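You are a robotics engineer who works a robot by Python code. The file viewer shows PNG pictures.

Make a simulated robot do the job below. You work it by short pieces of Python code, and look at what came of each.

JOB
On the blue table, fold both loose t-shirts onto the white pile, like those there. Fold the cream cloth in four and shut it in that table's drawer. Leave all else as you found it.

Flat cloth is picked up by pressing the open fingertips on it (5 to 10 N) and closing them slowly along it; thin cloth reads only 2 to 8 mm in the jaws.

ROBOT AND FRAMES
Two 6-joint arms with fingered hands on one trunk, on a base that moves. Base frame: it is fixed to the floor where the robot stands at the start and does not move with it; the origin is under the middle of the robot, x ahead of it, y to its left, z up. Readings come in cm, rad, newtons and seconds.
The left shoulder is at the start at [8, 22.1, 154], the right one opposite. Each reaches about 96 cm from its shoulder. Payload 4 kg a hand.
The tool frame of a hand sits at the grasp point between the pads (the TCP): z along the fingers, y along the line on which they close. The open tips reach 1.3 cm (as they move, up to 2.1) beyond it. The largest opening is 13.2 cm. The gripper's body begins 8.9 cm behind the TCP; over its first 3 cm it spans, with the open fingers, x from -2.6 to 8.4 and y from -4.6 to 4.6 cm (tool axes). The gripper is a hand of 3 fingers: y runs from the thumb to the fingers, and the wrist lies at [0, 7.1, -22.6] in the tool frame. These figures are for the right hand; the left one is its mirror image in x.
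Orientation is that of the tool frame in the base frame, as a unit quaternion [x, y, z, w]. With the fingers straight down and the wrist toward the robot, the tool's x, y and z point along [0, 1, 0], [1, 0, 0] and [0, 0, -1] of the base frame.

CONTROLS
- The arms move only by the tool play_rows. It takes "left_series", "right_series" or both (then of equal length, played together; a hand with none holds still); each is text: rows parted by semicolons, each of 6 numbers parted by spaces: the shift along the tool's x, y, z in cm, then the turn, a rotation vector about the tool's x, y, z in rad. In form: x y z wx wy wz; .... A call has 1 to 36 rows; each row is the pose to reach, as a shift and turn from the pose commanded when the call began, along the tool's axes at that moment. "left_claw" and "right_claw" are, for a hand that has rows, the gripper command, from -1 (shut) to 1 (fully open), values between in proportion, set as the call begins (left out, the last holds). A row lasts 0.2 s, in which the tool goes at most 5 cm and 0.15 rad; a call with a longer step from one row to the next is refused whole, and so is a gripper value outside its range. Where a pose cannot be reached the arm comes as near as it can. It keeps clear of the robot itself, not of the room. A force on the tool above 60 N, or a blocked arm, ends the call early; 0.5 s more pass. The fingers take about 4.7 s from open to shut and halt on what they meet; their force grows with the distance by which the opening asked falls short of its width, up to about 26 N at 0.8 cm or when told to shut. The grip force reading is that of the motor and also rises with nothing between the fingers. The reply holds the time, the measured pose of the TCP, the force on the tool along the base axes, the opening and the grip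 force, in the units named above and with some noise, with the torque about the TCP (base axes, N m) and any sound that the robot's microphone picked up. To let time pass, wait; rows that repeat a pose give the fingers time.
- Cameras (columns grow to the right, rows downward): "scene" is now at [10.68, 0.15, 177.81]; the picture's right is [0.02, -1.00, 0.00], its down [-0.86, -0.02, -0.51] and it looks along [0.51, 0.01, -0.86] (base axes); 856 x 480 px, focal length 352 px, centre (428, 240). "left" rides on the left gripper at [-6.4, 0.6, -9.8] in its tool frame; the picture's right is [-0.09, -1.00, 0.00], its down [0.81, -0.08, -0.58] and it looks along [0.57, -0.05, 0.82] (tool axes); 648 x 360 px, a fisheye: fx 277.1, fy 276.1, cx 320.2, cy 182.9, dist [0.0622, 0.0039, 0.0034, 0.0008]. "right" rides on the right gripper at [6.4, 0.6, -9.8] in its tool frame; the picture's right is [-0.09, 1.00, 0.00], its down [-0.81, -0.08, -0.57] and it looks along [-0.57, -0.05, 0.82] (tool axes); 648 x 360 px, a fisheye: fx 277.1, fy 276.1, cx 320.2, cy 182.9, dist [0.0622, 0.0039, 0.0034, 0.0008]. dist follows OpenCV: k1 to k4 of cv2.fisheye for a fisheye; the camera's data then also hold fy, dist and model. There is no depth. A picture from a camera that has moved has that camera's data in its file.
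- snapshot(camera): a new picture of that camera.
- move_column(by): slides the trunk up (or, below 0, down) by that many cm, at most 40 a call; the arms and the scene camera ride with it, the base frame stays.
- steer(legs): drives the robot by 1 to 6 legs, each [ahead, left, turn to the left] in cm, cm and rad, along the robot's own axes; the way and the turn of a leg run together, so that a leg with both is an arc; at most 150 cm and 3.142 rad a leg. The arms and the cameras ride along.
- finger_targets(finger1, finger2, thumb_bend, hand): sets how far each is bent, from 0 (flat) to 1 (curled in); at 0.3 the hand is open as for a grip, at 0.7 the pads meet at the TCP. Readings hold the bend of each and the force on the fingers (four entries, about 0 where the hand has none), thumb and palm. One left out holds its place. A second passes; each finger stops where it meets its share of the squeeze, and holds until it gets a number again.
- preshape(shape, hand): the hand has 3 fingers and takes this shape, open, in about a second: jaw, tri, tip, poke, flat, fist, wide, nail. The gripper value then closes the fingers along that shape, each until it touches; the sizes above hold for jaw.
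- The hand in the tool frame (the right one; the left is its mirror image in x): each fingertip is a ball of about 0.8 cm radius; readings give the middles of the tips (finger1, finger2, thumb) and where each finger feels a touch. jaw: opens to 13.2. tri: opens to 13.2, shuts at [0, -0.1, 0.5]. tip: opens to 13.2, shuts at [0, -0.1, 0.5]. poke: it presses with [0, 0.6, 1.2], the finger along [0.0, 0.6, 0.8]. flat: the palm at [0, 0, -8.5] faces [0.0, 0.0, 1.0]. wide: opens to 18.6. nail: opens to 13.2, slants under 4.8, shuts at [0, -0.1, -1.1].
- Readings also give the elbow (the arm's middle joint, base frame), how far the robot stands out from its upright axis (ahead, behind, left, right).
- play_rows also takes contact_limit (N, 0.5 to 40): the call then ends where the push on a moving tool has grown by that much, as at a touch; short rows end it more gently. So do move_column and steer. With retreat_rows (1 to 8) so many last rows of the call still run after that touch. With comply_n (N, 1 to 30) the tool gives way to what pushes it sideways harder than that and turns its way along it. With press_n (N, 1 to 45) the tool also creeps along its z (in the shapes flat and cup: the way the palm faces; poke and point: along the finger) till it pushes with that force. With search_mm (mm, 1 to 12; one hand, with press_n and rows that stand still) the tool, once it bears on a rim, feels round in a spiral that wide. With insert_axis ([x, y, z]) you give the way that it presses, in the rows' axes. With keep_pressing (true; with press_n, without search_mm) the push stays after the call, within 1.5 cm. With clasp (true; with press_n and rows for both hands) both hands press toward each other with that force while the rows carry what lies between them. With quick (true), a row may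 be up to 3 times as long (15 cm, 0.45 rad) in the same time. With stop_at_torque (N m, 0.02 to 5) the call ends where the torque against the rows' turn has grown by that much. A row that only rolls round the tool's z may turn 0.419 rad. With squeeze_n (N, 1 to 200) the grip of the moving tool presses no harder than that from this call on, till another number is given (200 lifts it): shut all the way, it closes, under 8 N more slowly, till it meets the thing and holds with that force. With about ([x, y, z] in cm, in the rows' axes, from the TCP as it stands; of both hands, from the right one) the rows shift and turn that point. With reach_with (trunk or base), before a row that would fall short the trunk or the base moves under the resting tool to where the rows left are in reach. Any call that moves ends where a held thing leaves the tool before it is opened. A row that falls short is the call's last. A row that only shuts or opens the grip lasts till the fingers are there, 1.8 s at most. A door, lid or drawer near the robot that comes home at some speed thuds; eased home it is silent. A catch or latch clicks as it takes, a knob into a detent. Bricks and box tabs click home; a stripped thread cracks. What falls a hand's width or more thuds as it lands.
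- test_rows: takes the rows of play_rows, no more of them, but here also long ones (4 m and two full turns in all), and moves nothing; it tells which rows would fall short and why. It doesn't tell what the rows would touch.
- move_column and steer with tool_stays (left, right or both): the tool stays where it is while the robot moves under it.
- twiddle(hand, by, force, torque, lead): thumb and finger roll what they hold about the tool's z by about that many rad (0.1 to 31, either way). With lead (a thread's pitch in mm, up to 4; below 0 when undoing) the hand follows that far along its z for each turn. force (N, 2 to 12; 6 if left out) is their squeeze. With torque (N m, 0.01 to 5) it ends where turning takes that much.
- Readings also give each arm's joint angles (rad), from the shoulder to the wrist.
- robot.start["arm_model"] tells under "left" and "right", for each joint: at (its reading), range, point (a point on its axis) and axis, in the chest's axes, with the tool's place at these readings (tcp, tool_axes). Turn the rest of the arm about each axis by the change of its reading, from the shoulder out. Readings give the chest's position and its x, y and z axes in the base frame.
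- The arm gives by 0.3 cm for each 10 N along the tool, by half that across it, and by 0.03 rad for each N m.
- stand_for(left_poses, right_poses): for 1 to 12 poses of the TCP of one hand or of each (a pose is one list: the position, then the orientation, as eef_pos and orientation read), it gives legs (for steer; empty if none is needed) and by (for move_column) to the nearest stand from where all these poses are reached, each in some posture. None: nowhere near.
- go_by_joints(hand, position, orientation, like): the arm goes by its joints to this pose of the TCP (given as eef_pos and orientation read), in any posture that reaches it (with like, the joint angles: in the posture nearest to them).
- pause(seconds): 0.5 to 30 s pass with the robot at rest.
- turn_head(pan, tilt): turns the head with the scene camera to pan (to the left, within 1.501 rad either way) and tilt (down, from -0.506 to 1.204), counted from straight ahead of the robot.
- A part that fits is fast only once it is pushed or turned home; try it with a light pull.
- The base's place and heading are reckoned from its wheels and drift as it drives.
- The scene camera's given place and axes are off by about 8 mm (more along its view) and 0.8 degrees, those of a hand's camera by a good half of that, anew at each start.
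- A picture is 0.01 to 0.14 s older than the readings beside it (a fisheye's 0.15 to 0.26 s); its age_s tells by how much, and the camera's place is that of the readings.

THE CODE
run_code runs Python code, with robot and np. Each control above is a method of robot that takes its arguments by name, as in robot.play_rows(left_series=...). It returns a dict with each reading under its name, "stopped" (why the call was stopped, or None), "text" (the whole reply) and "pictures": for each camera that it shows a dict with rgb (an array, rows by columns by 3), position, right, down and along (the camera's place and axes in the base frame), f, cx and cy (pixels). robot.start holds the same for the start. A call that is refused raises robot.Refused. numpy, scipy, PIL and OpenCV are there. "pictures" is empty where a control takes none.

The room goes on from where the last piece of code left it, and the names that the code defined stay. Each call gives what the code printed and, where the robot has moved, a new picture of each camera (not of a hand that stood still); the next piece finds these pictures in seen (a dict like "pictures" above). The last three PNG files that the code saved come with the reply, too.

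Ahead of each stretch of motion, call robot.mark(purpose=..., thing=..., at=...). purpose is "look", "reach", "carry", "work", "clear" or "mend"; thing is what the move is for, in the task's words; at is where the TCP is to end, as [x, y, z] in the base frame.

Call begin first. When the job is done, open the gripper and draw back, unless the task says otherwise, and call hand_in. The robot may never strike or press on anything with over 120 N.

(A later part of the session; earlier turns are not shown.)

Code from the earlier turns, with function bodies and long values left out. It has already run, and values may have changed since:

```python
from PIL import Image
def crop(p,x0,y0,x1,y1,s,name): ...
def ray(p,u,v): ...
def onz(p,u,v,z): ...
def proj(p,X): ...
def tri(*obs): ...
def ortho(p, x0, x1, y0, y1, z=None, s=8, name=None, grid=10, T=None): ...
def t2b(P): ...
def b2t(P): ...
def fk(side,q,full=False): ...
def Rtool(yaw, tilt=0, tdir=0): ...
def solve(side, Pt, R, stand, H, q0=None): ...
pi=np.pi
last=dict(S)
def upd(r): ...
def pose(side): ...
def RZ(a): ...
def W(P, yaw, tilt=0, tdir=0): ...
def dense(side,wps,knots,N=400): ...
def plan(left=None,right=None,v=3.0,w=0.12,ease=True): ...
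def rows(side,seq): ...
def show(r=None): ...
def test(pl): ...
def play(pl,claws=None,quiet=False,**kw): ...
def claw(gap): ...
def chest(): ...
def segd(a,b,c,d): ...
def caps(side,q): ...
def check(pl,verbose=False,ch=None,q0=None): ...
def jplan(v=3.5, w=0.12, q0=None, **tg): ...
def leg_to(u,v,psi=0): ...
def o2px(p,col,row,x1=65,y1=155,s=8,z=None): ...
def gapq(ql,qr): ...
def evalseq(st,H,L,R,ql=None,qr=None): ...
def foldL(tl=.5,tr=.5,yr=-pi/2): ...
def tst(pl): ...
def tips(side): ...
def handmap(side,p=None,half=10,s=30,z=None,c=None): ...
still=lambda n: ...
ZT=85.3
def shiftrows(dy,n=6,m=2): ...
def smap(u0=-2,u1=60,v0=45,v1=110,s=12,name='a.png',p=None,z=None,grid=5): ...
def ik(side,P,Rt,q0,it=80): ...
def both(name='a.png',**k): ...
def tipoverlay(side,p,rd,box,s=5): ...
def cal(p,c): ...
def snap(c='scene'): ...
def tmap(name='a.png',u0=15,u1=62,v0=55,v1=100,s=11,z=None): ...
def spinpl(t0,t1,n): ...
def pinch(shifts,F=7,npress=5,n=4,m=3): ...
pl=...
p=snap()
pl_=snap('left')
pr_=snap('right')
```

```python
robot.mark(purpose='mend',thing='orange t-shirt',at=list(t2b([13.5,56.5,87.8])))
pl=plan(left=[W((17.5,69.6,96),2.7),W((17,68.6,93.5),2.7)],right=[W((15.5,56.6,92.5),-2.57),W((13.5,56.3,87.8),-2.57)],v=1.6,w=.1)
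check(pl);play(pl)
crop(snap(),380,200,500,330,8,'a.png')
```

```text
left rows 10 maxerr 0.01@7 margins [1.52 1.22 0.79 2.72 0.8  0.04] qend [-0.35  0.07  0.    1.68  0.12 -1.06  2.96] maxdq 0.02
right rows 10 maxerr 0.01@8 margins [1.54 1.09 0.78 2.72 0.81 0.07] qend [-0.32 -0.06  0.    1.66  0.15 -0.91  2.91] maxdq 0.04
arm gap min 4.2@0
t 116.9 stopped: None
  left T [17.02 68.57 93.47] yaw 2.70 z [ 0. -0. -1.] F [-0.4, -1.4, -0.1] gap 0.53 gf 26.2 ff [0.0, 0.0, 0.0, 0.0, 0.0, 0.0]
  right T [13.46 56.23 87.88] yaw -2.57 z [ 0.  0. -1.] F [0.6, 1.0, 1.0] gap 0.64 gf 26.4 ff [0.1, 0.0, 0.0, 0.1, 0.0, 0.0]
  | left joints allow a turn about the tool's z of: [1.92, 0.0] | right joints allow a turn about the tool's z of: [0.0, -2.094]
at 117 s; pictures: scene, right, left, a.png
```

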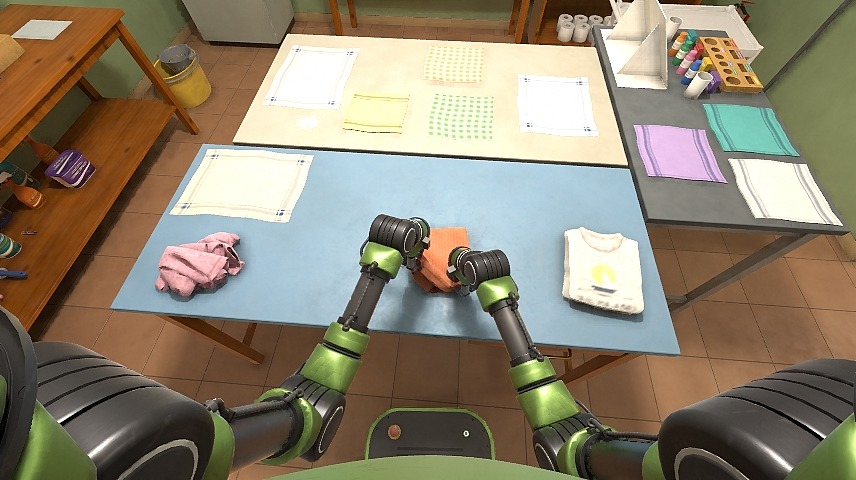

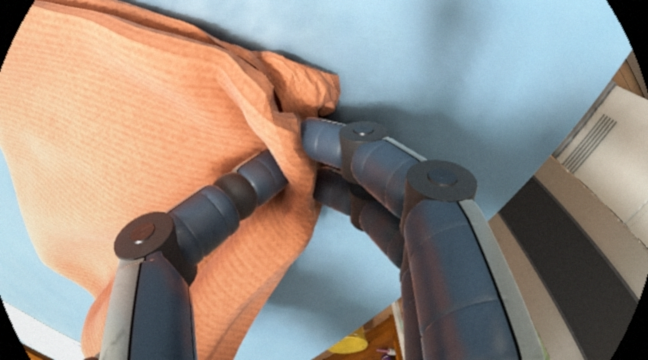

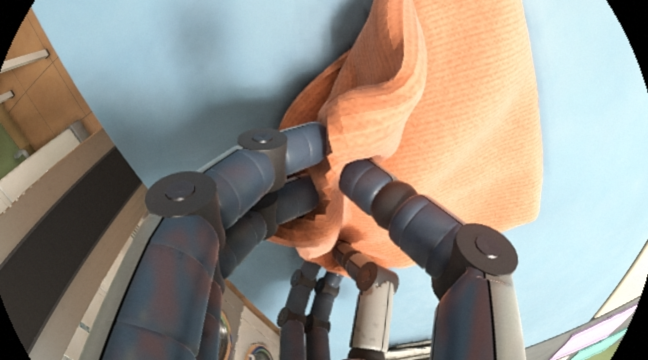

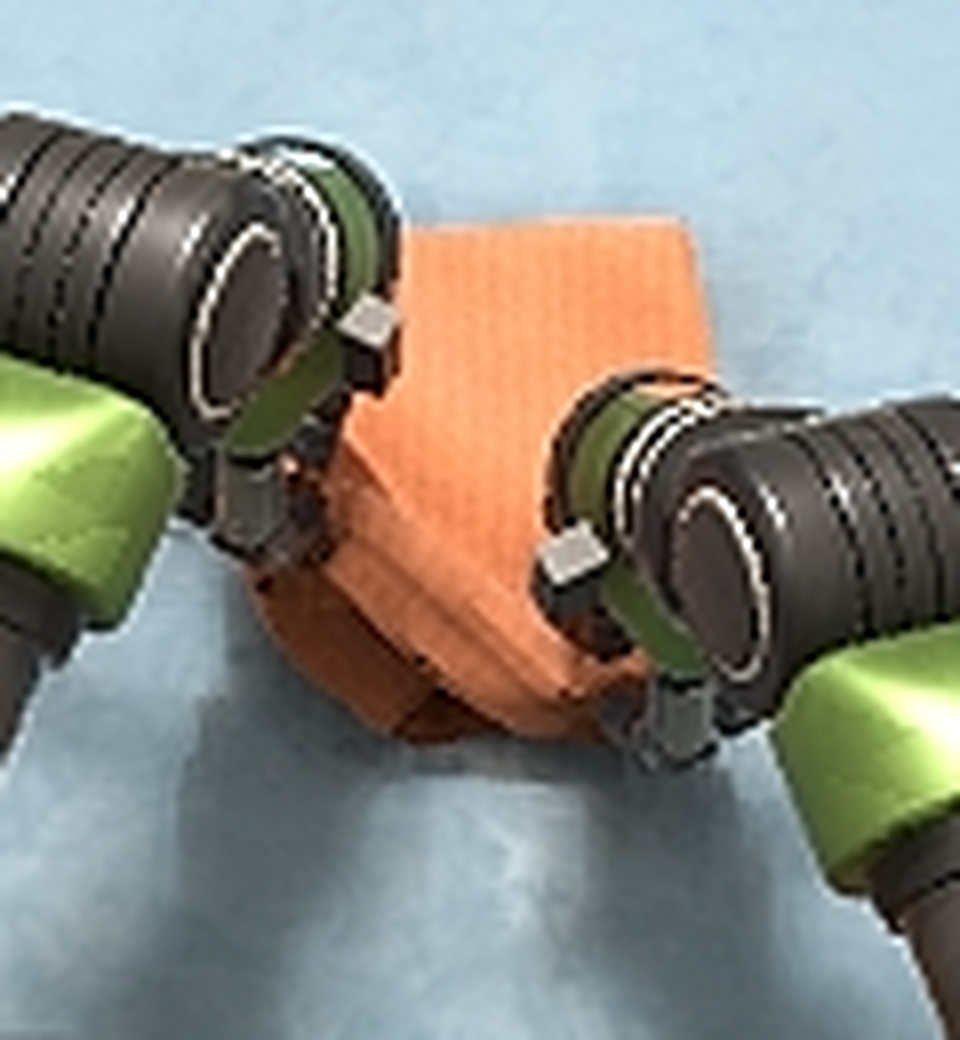

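```python
robot.mark(purpose='mend',thing='orange t-shirt',at=list(t2b([12,63,93])))
r=upd(robot.play_rows(right_series=still(1),right_claw=claw(3.5)))
pl=plan(left=[W((20,69.5,95),2.5),W((26,71.5,97),2.1,.15,-pi/2)],right=[W((12.8,56,93),-2.45),W((10.5,61,94),-2.1)],v=2,w=.1)
check(pl)
if tst(pl): play(pl)
crop(snap(),380,200,500,330,8,'a.png')
Image.fromarray(handmap('right',p=snap('right'),z=ZT+.8,half=13,s=30,c=[14,63])).save('b.png')
```

```text
left rows 10 maxerr 0.00@7 margins [1.53 1.23 0.89 2.13 0.69 0.08] qend [-0.11  0.35  0.    1.37  0.74 -1.32  2.13] maxdq 0.12
right rows 10 maxerr 0.01@8 margins [1.47 1.07 0.73 2.47 0.82 0.12] qend [-0.39 -0.05  0.    1.82  0.39 -1.19  2.52] maxdq 0.07
arm gap min 5.1@0
['every row is in reach']
t 121.2 stopped: None
  left T [26.05 71.51 97.02] yaw 2.11 z [ 0.   -0.15 -0.99] F [-0.5, -0.5, 0.0] gap 0.51 gf 26.1 ff [0.1, 0.0, 0.0, 0.0, 0.1, 0.1]
  right T [10.56 61.1  93.91] yaw -2.10 z [ 0. -0. -1.] F [0.6, 0.2, -0.9] gap 3.59 gf 0.0 ff [0.0, 0.0, 0.0, 0.1, 0.0, 0.0]
  | left joints allow a turn about the tool's z of: [1.222, -0.698] | right joints allow a turn about the tool's z of: [0.349, -1.396]
at 121 s; pictures: scene, right, left, a.png, b.png
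```

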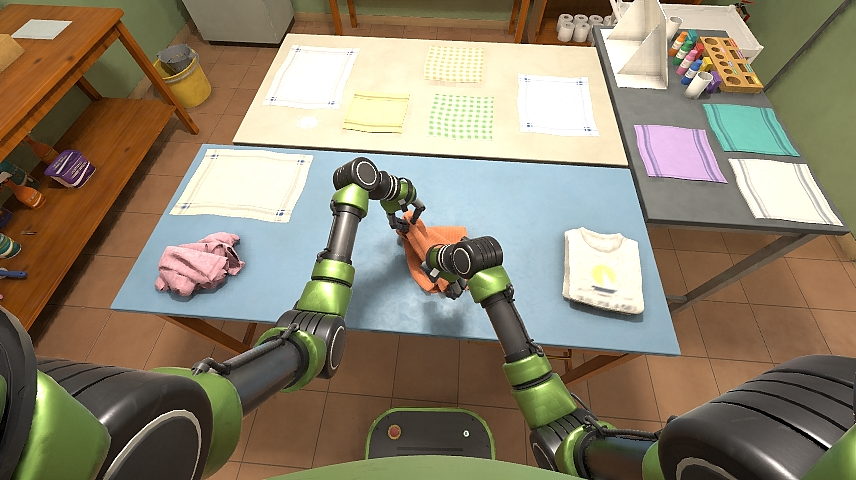

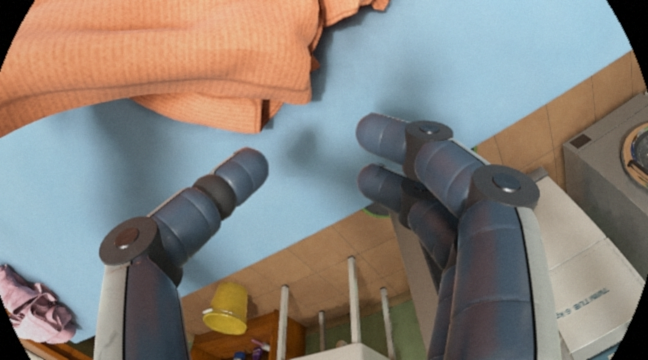

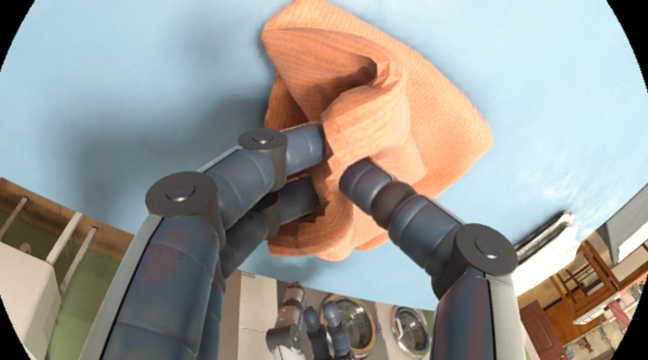

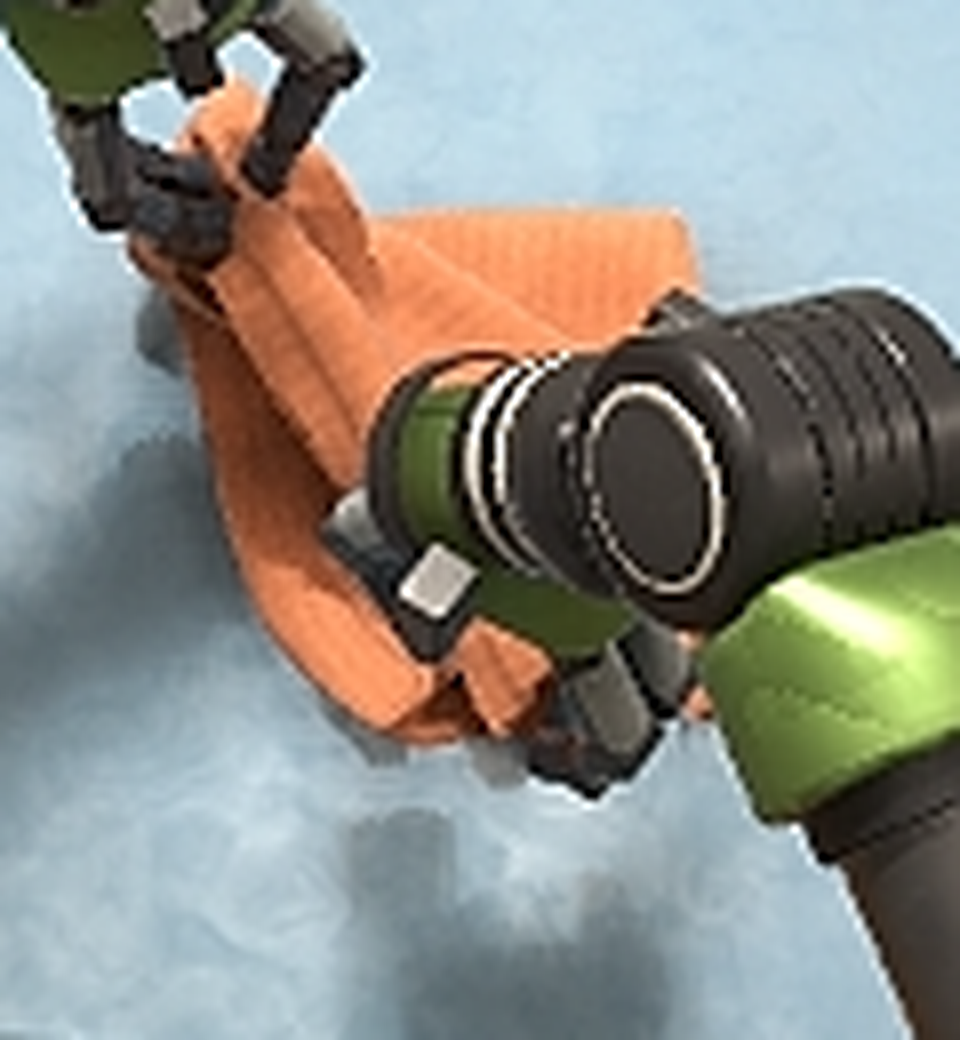

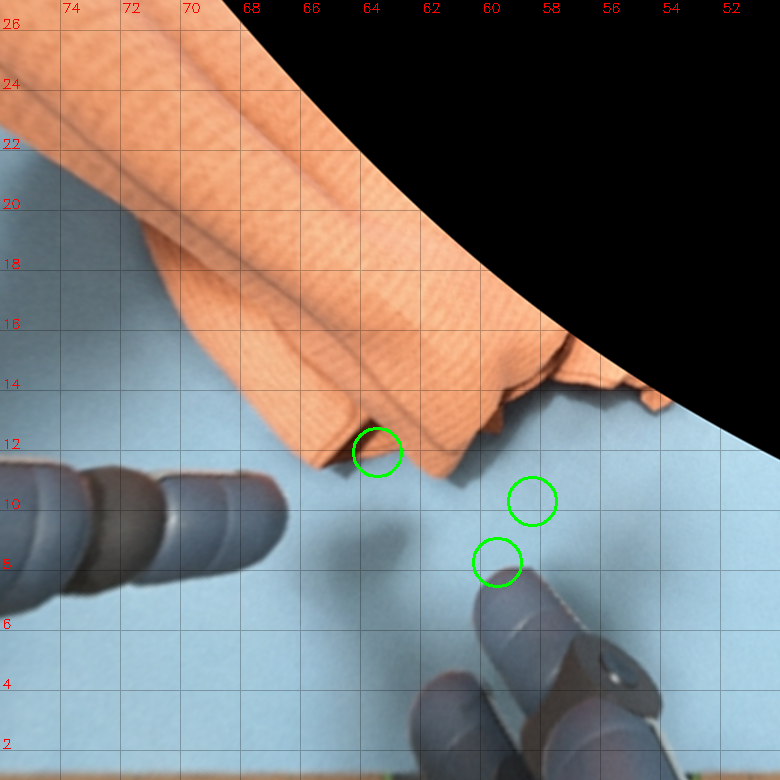

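```python
robot.mark(purpose='mend',thing='orange t-shirt',at=list(t2b([40,70,101])))
pl=plan(left=[W((32,70.5,103),2.1,.15,-.8),W((41,70,101.5),2.1,.15,0)],right=[W((11,55,99),-2.0,.1,1.2),W((14,47,102),-1.9,.3,1.0)],v=2.2,w=.1)
check(pl)
if tst(pl): play(pl)
Image.fromarray(np.hstack([ortho(snap(c),2,48,42,84,s=17,T=t2b,z=ZT+1,grid=5) for c in('scene','right')])).save('a.png')
```

```text
left rows 11 maxerr 0.01@0 margins [1.69 1.41 0.8  2.14 0.67 0.83] qend [-0.18  0.76  0.    0.83  0.61 -1.07  2.01] maxdq 0.12
right rows 11 maxerr 0.02@0 margins [1.49 1.03 0.53 1.92 0.46 0.5 ] qend [ 0.18 -0.09  0.    2.01  0.94 -1.55  1.93] maxdq 0.08
arm gap min 11.4@0
['every row is in reach']
t 124.0 stopped: None
  left T [ 40.97  69.91 101.47] yaw 2.09 z [ 0.15 -0.   -0.99] F [-0.2, -0.4, -0.2] gap 0.48 gf 25.8 ff [0.1, 0.1, 0.1, 0.0, 0.1, 0.0]
  right T [ 14.03  46.98 102.08] yaw -1.89 z [ 0.15  0.25 -0.96] F [-0.3, -0.8, -1.7] gap 3.59 gf 0.1 ff [0.0, 0.0, 0.0, 0.1, 0.0, 0.1]
  | left joints allow a turn about the tool's z of: [0.524, -0.698] | right joints allow a turn about the tool's z of: [0.873, -0.698]
at 124 s; pictures: scene, right, left, a.png
```

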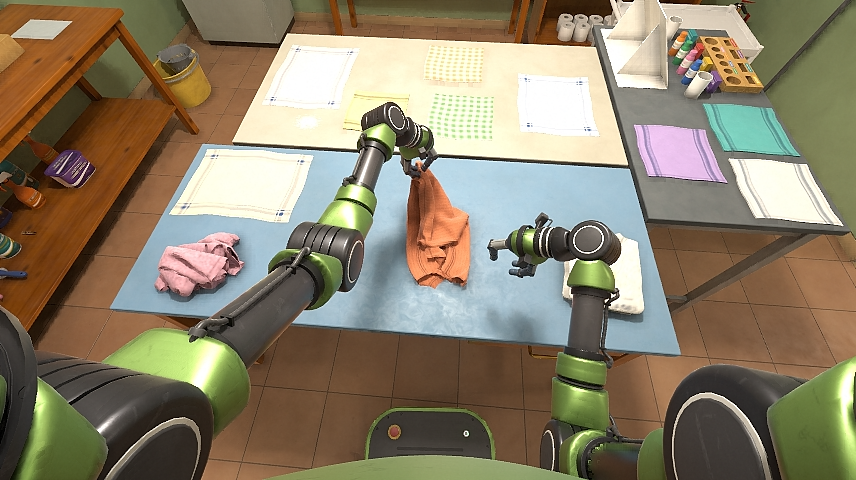

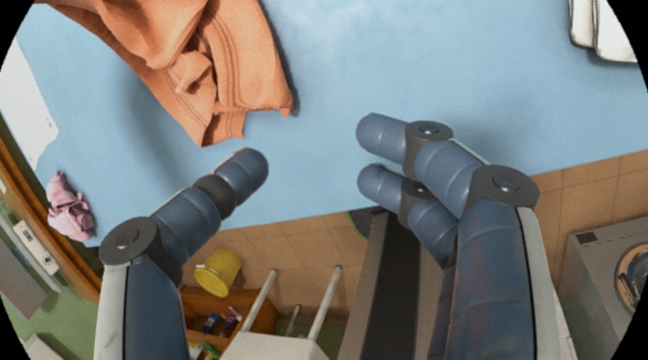

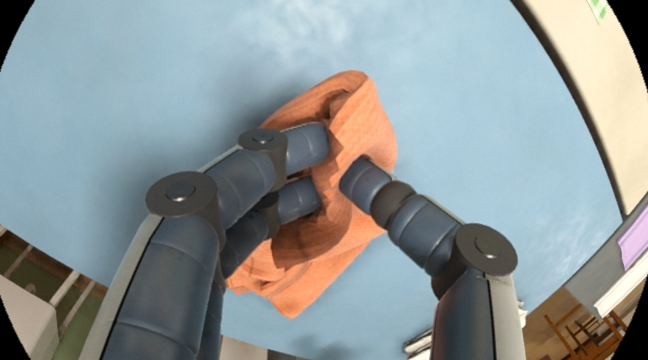

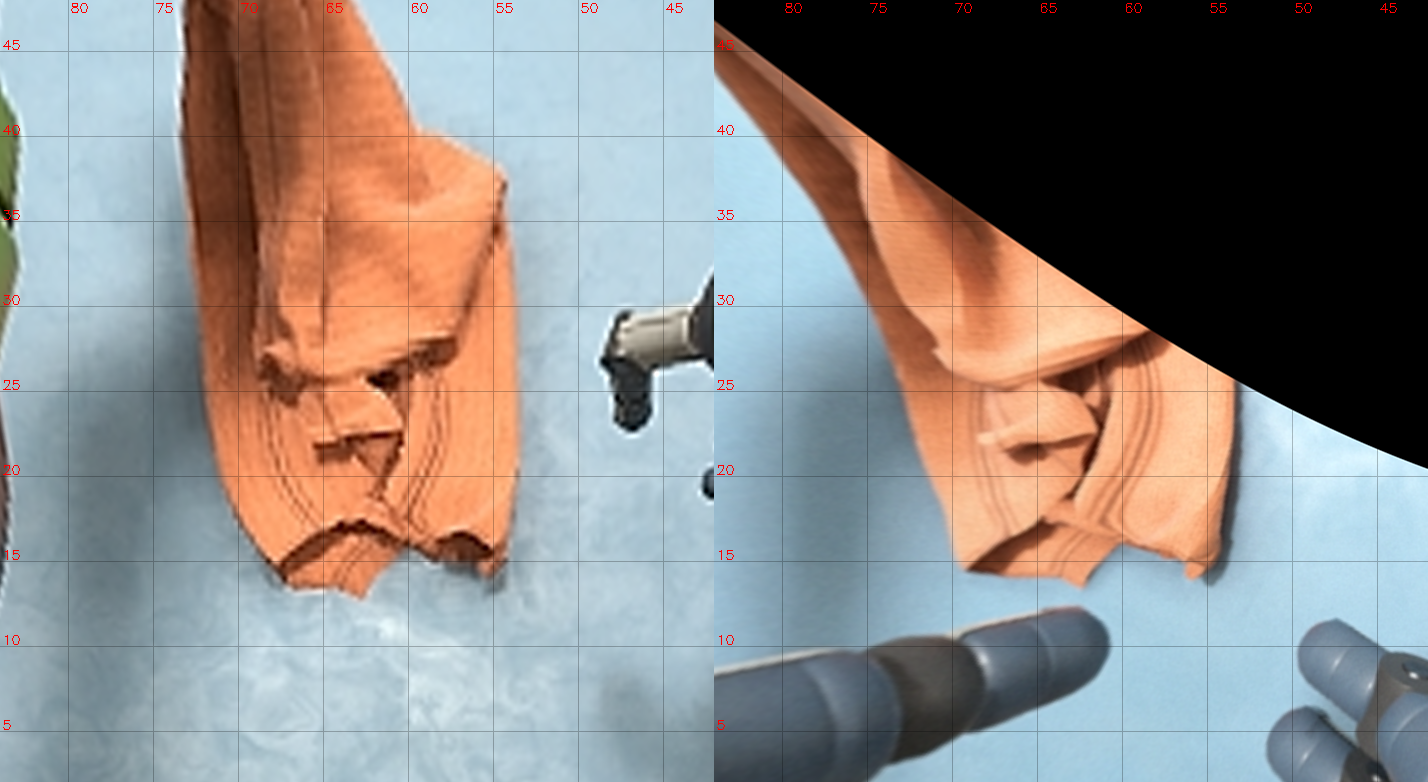

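```python
robot.mark(purpose='mend',thing='orange t-shirt',at=list(t2b([16.5,60.2,ZT+2])))
pl=plan(right=[W((16,58,95),-1.65,.05,1),W((16.6,60.2,ZT+4.5),-pi/2),W((16.6,60.2,ZT+2.7),-pi/2)],v=2.2,w=.1)
check(pl)
if tst(pl):
    play(pl,claws=dict(right=claw(8)))
    r=upd(robot.play_rows(right_series=still(6),press_n=5));show(r);print(b2t(tips('right')))
    Image.fromarray(handmap('right',p=snap('right'),z=ZT+.6,half=13,s=30,c=[16,61])).save('b.png')
```

```text
right rows 12 maxerr 0.01@11 margins [1.61 1.08 0.56 1.95 0.46 1.02] qend [-0.26  0.17  0.    1.39  0.67 -1.35  1.82] maxdq 0.08
arm gap min 14.9@8
['every row is in reach']
t 127.1 stopped: None
  left T [ 40.99  69.93 101.47] yaw 2.09 z [ 0.15 -0.   -0.99] F [-0.3, -0.6, 0.0] gap 0.48 gf 25.3 ff [0.1, 0.1, 0.0, 0.0, 0.1, 0.0]
  right T [16.61 60.22 87.98] yaw -1.57 z [-0. -0. -1.] F [0.1, 0.5, -0.7] gap 8.03 gf 0.0 ff [0.1, 0.0, 0.0, 0.0, 0.0, 0.0]
  | right joints allow a turn about the tool's z of: [0.873, -1.222]
t 128.7 stopped: None
  left T [ 40.97  69.94 101.48] yaw 2.09 z [ 0.15 -0.   -0.99] F [-0.4, -0.4, 0.0] gap 0.48 gf 25.9 ff [0.1, 0.0, 0.0, 0.0, 0.1, 0.0]
  right T [16.64 60.21 86.92] yaw -1.57 z [-0.   -0.01 -1.  ] F [0.8, 0.4, 2.4] gap 8.03 gf 0.2 ff [0.0, 0.0, 0.0, 0.1, 0.0, 0.1]
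  | left_mean force: [-0.3, -0.45, -0.01] | right_mean force: [0.46, 0.03, 0.53] | right joints allow a turn about the tool's z of: [0.873, -1.396]
[[17.89 55.51 86.46]
 [15.52 55.4  86.45]
 [16.64 65.09 86.45]]
at 129 s; pictures: scene, right, b.png
```

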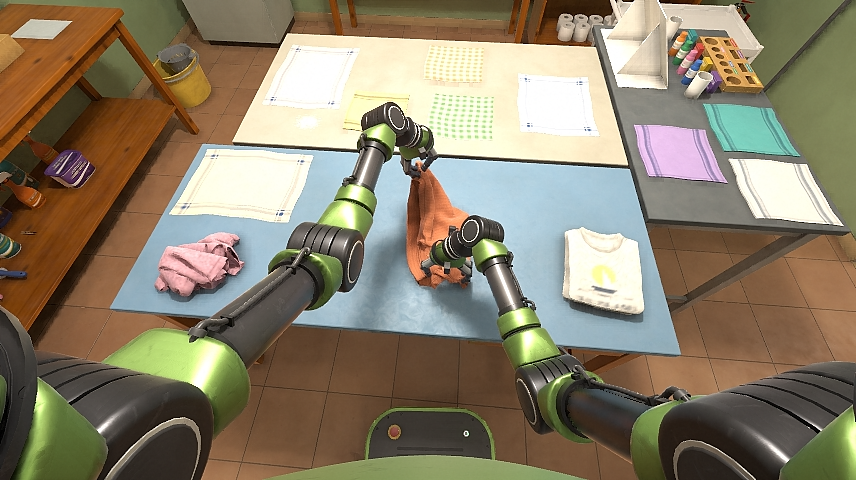

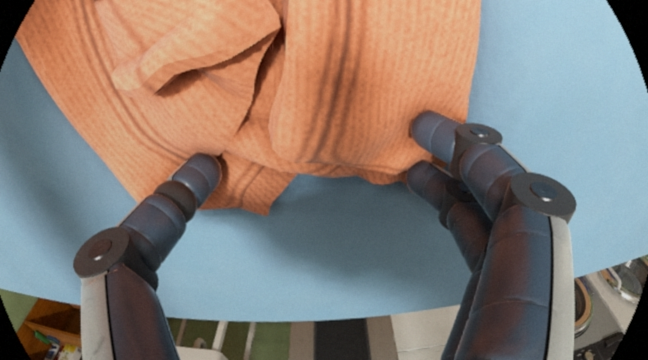

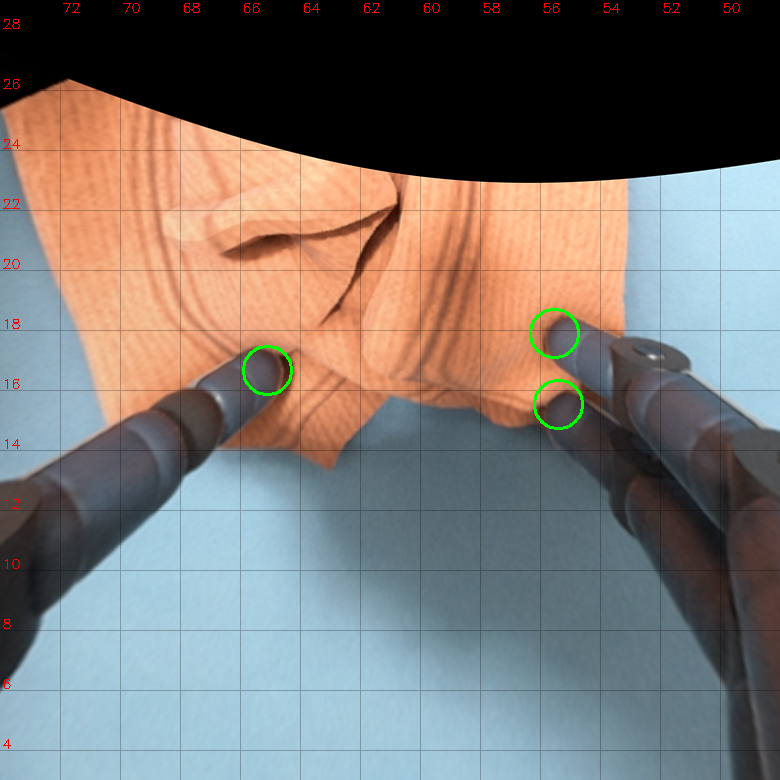

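```python
r=upd(robot.play_rows(right_series=';'.join('0 %.2f 0 0 0 0'%(-1.0*min(1,(i+1)/8)) for i in range(10)),right_claw=1,press_n=5));show(r)
play(plan(right=[W((19,60,95),-pi/2)],v=2))
Image.fromarray(handmap('right',p=snap('right'),z=ZT+.8,half=14,s=28,c=[19,62])).save('b.png')
```

```text
t 132.6 stopped: None
  left T [ 40.96  69.92 101.49] yaw 2.09 z [ 0.15 -0.   -0.99] F [-0.1, -0.4, 0.1] gap 0.48 gf 26.2 ff [0.0, 0.0, 0.0, 0.0, 0.0, 0.1]
  right T [16.64 61.21 86.37] yaw -1.57 z [ 0.    0.01 -1.  ] F [-0.1, -0.8, 5.4] gap 13.13 gf 0.0 ff [0.2, 0.1, 0.0, 0.1, 0.0, 0.0]
  | left_mean force: [-0.25, -0.43, 0.04] | right_mean force: [0.17, -1.2, 5.59] | right joints allow a turn about the tool's z of: [0.873, -1.745]
t 134.6 stopped: None
  left T [ 41.    69.93 101.47] yaw 2.09 z [ 0.15 -0.   -0.99] F [-0.1, -0.5, 0.0] gap 0.48 gf 26.4 ff [0.0, 0.1, 0.1, 0.0, 0.1, 0.0]
  right T [19.01 60.12 94.74] yaw -1.57 z [ 0.   -0.01 -1.  ] F [-0.1, -0.3, -0.1] gap 13.18 gf 0.0 ff [0.0, 0.1, 0.1, 0.0, 0.0, 0.1]
  | right joints allow a turn about the tool's z of: [0.873, -0.873]
at 135 s; pictures: scene, right, b.png
```

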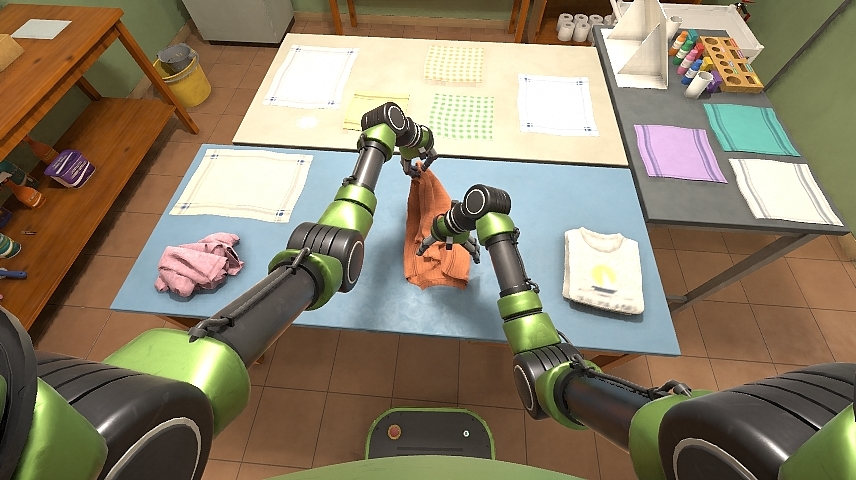

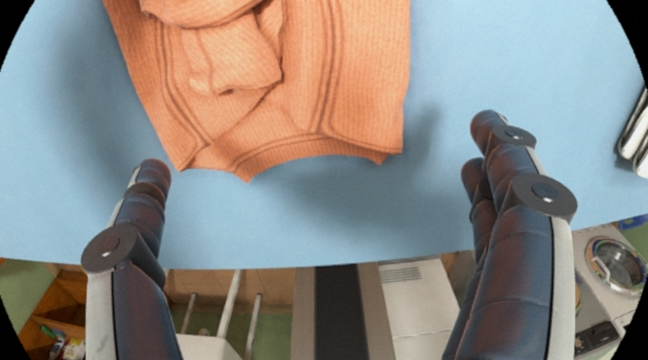

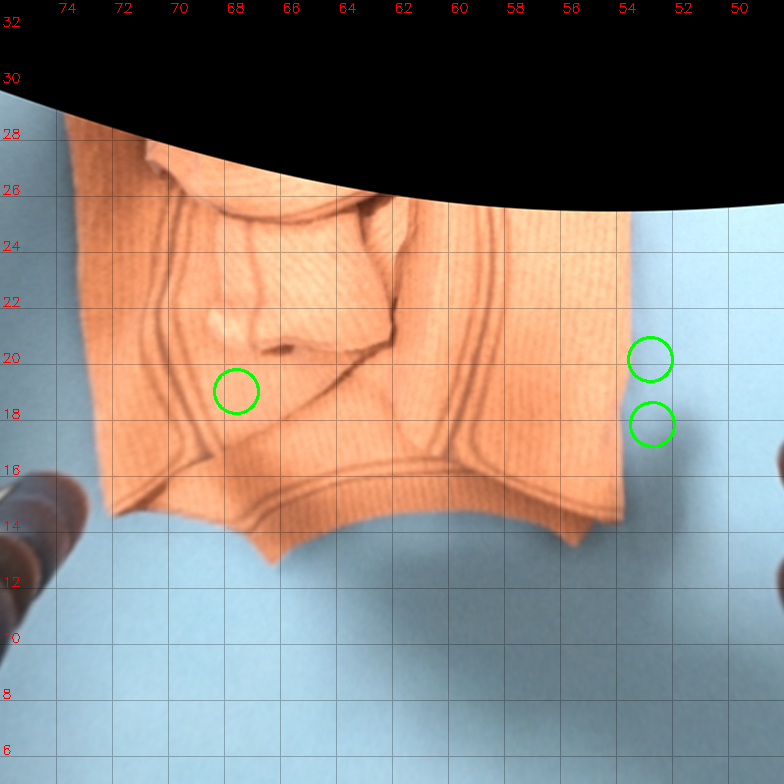

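```python
crop(snap(),385,150,490,300,7,'a.png')
crop(snap('left'),200,50,440,330,4,'b.png')
crop(snap('right'),90,0,330,120,5,'c.png')
```

```text
at 135 s; pictures: a.png, b.png, c.png
```

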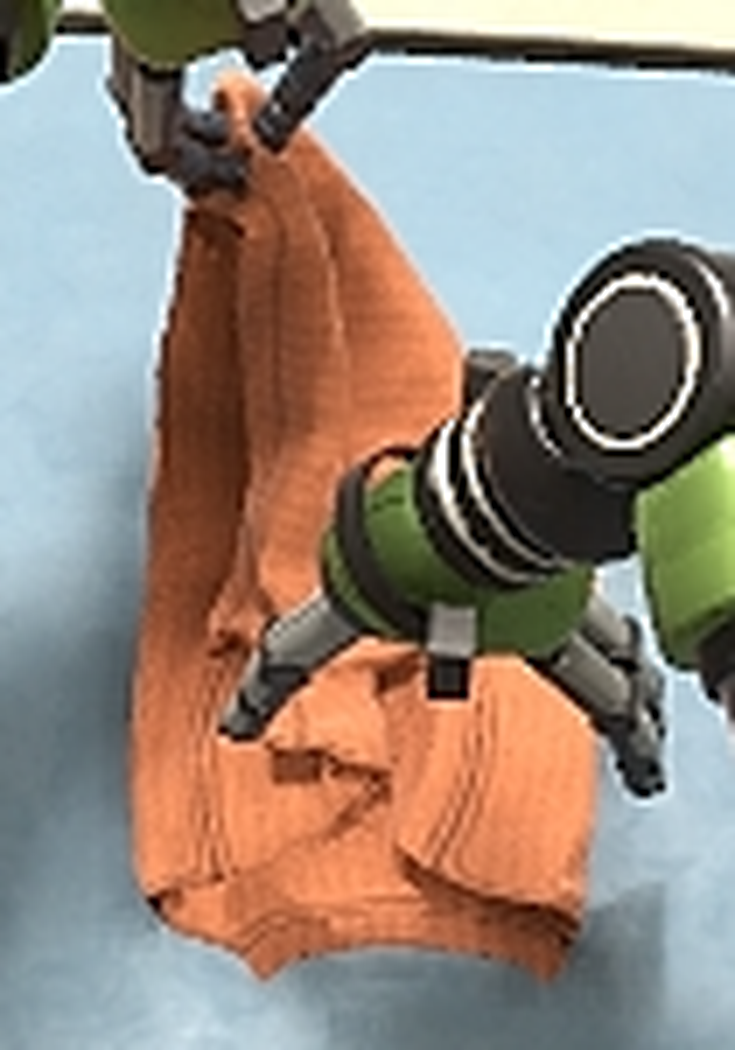

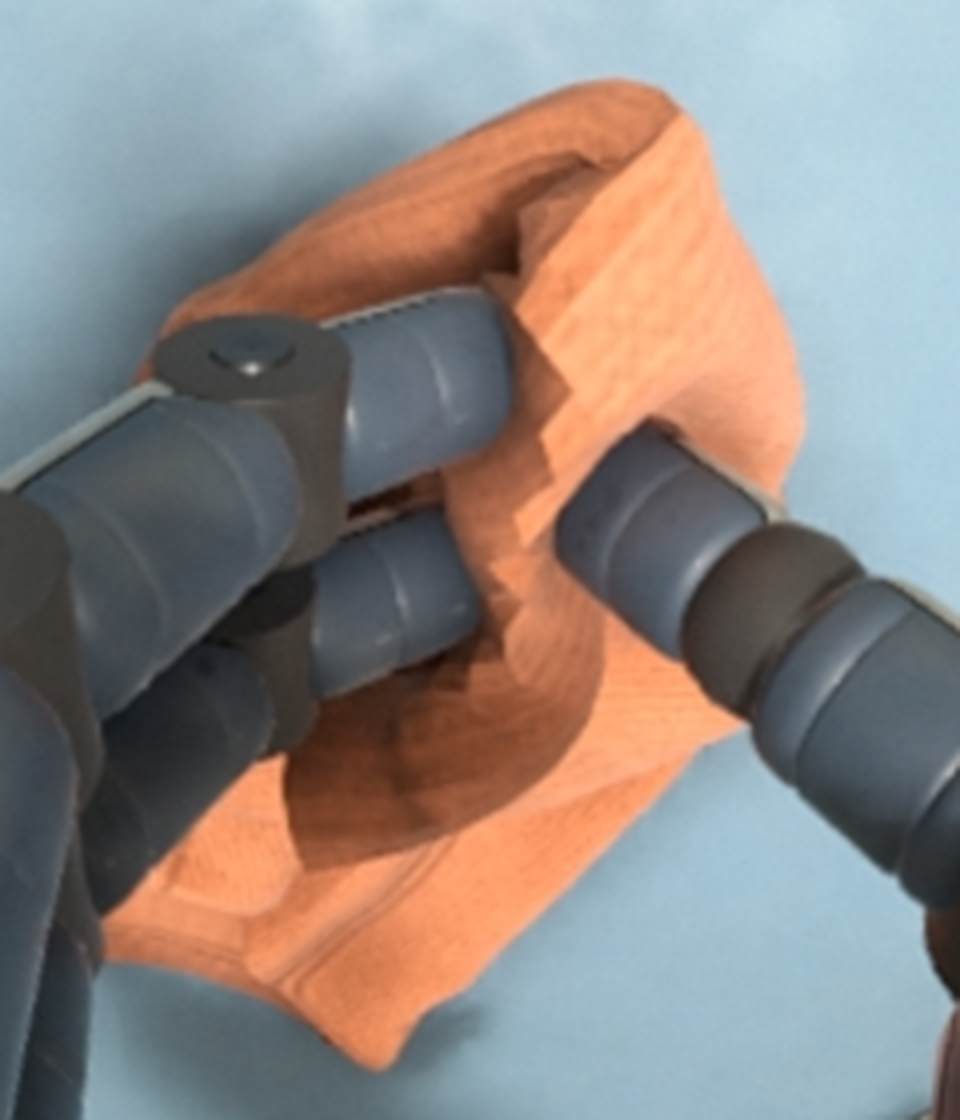

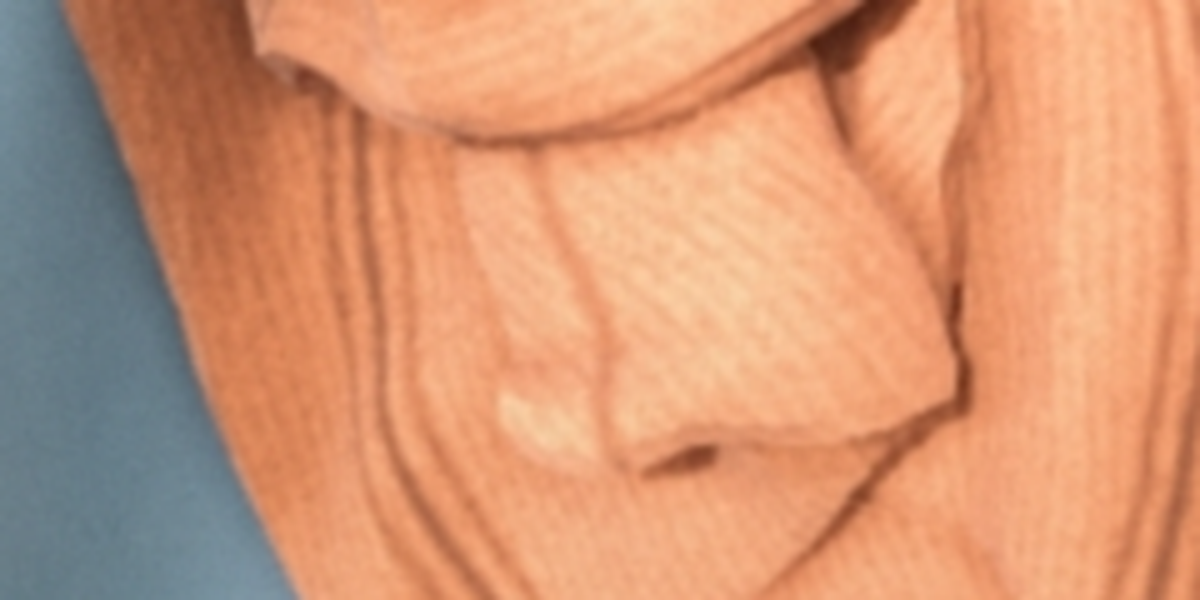

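```python
p=snap();pr_=snap('right')
def T3(*obs):
    X,e=tri(*obs);return b2t(X),np.round(e,2)
print(T3((p,385+212/7-.5,150+640/7-.5),(pr_,90+258/5-.5,50/5-.5)))
print('collar peak',T3((p,385+265/7-.5,150+980/7-.5),(pr_,248,182)))
print('sleeve tip',T3((p,385+388/7-.5,150+775/7-.5),(pr_,90+960/5,400/5)))
for z in (87,88,89,90): print(z,b2t(onz(pr_,90+500/5,140/5,z)),b2t(onz(pr_,90+258/5,50/5,z)))
```

```text
(array([26.92, 69.72, 87.19]), array([0.42, 0.42]))
collar peak (array([12.52, 66.15, 85.62]), array([0.2, 0.2]))
sleeve tip (array([21.  , 61.85, 87.09]), array([0.03, 0.03]))
87 [25.25 67.12 87.  ] [27.21 70.17 87.  ]
88 [25.24 66.67 88.  ] [27.08 69.55 88.  ]
89 [25.22 66.23 89.  ] [26.96 68.93 89.  ]
90 [25.21 65.78 90.  ] [26.83 68.31 90.  ]
at 135 s; pictures: none, as the robot has not moved
```

```python
robot.mark(purpose='mend',thing='orange t-shirt',at=list(t2b([28,68,90])))
pl=plan(left=[W((36,71,108),2.1,.15,0)],right=[W((23,55,96),-1.65,.5,1.1)],v=1.5,w=.1)
check(pl)
if tst(pl): play(pl,claws=dict(right=claw(5)))
crop(snap(),385,130,490,300,6,'a.png')
```

```text
left rows 8 maxerr 0.01@0 margins [1.69 1.43 0.85 2.26 0.66 0.82] qend [-0.17  0.59  0.    1.32  0.55 -1.34  2.19] maxdq 0.09
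right rows 8 maxerr 0.02@7 margins [1.64 1.29 1.01 1.71 0.51 1.11] qend [ 0.06  0.14  0.    1.5   1.15 -1.41  1.51] maxdq 0.08
arm gap min 11.8@0
['every row is in reach']
t 136.8 stopped: None
  left T [ 35.97  71.   107.94] yaw 2.09 z [ 0.15  0.   -0.99] F [0.2, -0.6, -0.4] gap 0.48 gf 26.4 ff [0.1, 0.0, 0.0, 0.0, 0.1, 0.0]
  right T [22.97 54.94 96.03] yaw -1.61 z [ 0.22  0.42 -0.88] F [-0.3, -0.7, -1.9] gap 4.95 gf 0.1 ff [0.1, 0.0, 0.0, 0.0, 0.0, 0.1]
  | left joints allow a turn about the tool's z of: [1.396, -0.698] | right joints allow a turn about the tool's z of: [1.222, -1.047]
at 137 s; pictures: scene, right, left, a.png
```

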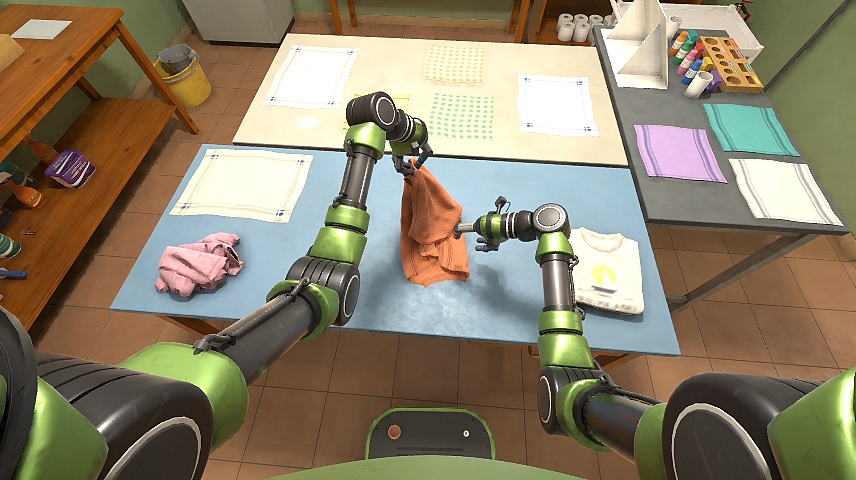

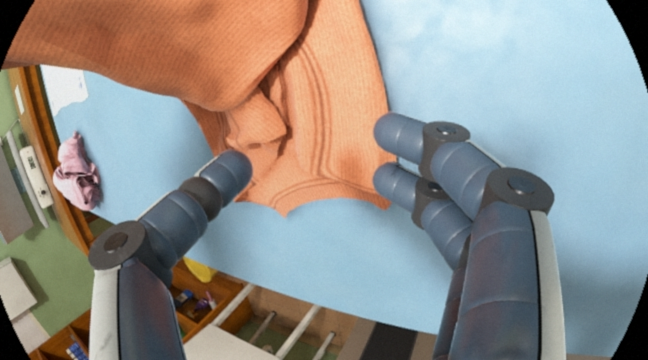

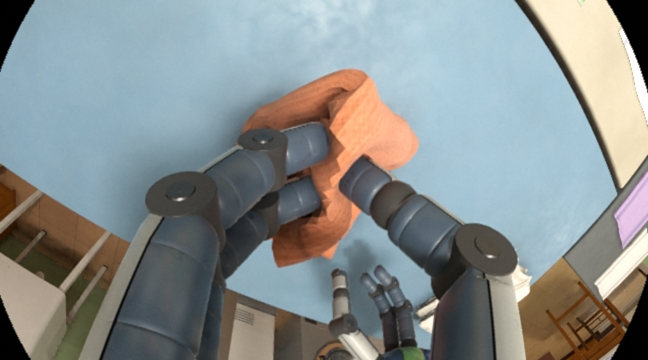

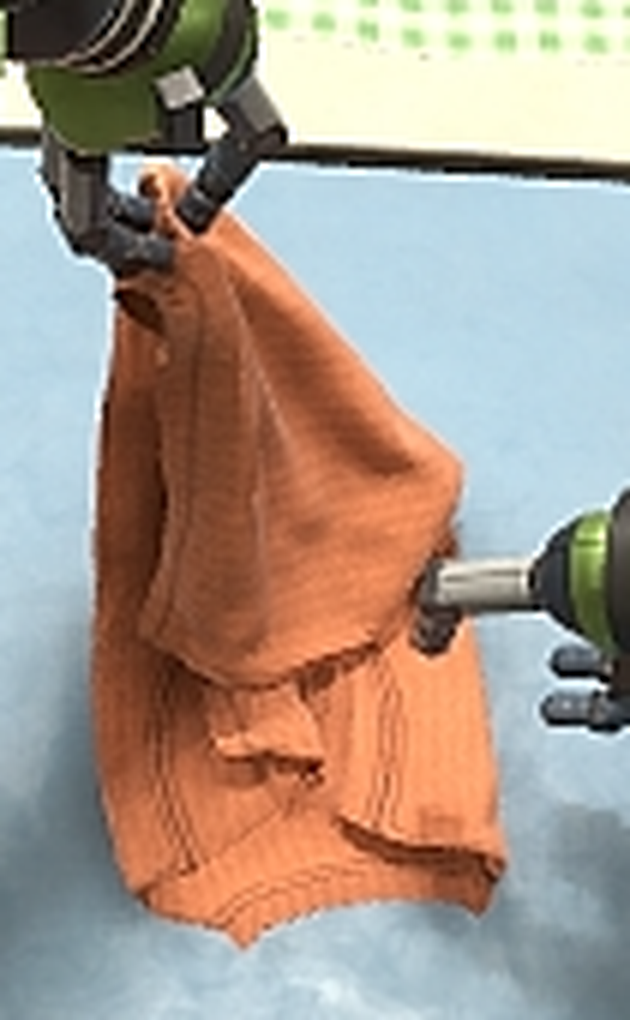

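```python
p=snap();pr_=snap('right')
G=pose('left')[0]
for nm,(a,b) in dict(corner=(143,635),low=(232,685),hem=(165,500)).items():
    print(nm)
    for z in (88,90,92,94,96,98):
        X=onz(p,385+a/6-.5,130+b/6-.5,z);print(z,b2t(X),round(np.linalg.norm(X-G),1),proj(pr_,X)[0])
crop(pr_,0,0,330,160,4,'a.png')
```

```text
corner
88 [27.74 71.41 88.  ] 21.6 [194.95  83.22]
90 [26.54 71.18 90.  ] 20.3 [182.02  99.01]
92 [25.35 70.94 92.  ] 19.2 [168.09 116.79]
94 [24.15 70.71 94.  ] 18.3 [153.25 136.77]
96 [22.96 70.47 96.  ] 17.7 [137.61 159.06]
98 [21.76 70.24 98.  ] 17.4 [121.4  183.71]
low
88 [25.35 66.9  88.  ] 23.0 [232.33 102.73]
90 [24.21 66.77 90.  ] 21.9 [219.17 120.71]
92 [23.07 66.64 92.  ] 21.0 [204.86 141.07]
94 [21.93 66.51 94.  ] 20.3 [189.47 163.99]
96 [20.79 66.38 96.  ] 19.9 [173.15 189.56]
98 [19.65 66.25 98.  ] 19.7 [156.18 217.71]
hem
88 [35.65 71.22 88.  ] 19.9 [182.51   1.24]
90 [34.27 70.99 90.  ] 18.0 [167.77  13.91]
92 [32.9  70.76 92.  ] 16.2 [151.56  28.68]
94 [31.52 70.53 94.  ] 14.6 [133.82  45.91]
96 [30.14 70.3  96.  ] 13.3 [114.59  65.99]
98 [28.77 70.07 98.  ] 12.3 [94.03 89.28]
at 137 s; pictures: a.png
```

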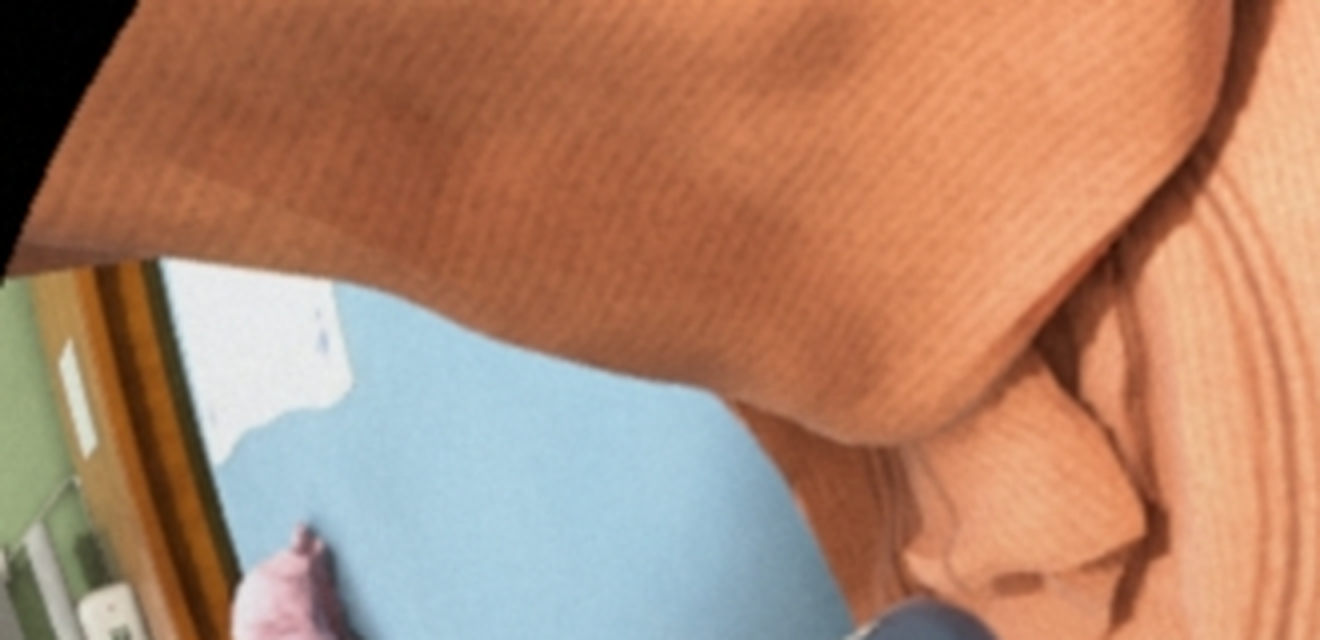

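```python
pl=plan(right=[W((19.5,66,96.5),-2.0,.4,.4),W((22.5,70.6,93.8),-2.2,.35,0),W((26.3,69.8,91.3),-2.25,.35,0)],v=2,w=.1)
check(pl)
if tst(pl): play(pl,claws=dict(right=claw(6.2)))
crop(snap(),385,130,490,300,6,'a.png');print(b2t(tips('right')))
```

```text
right rows 14 maxerr 0.02@6 margins [1.32 1.14 0.83 1.73 0.64 0.33] qend [-0.5   0.25  0.    1.29  0.13 -0.6   2.64] maxdq 0.17
arm gap min 6.4@13
['every row is in reach']
t 140.4 stopped: None
  left T [ 35.97  71.06 107.95] yaw 2.09 z [ 0.15  0.   -0.99] F [0.1, -0.4, -0.2] gap 0.48 gf 25.9 ff [0.0, 0.0, 0.1, 0.0, 0.0, 0.0]
  right T [26.27 69.79 91.31] yaw -2.22 z [ 0.35 -0.   -0.94] F [0.1, -2.3, -0.7] gap 6.12 gf 0.1 ff [0.0, 0.1, 0.1, 0.0, 0.1, 0.0]
  | right joints allow a turn about the tool's z of: [0.175, -5.934]
[[25.02 65.95 90.29]
 [23.33 67.49 89.65]
 [28.8  72.94 91.82]]
at 140 s; pictures: scene, right, a.png
```

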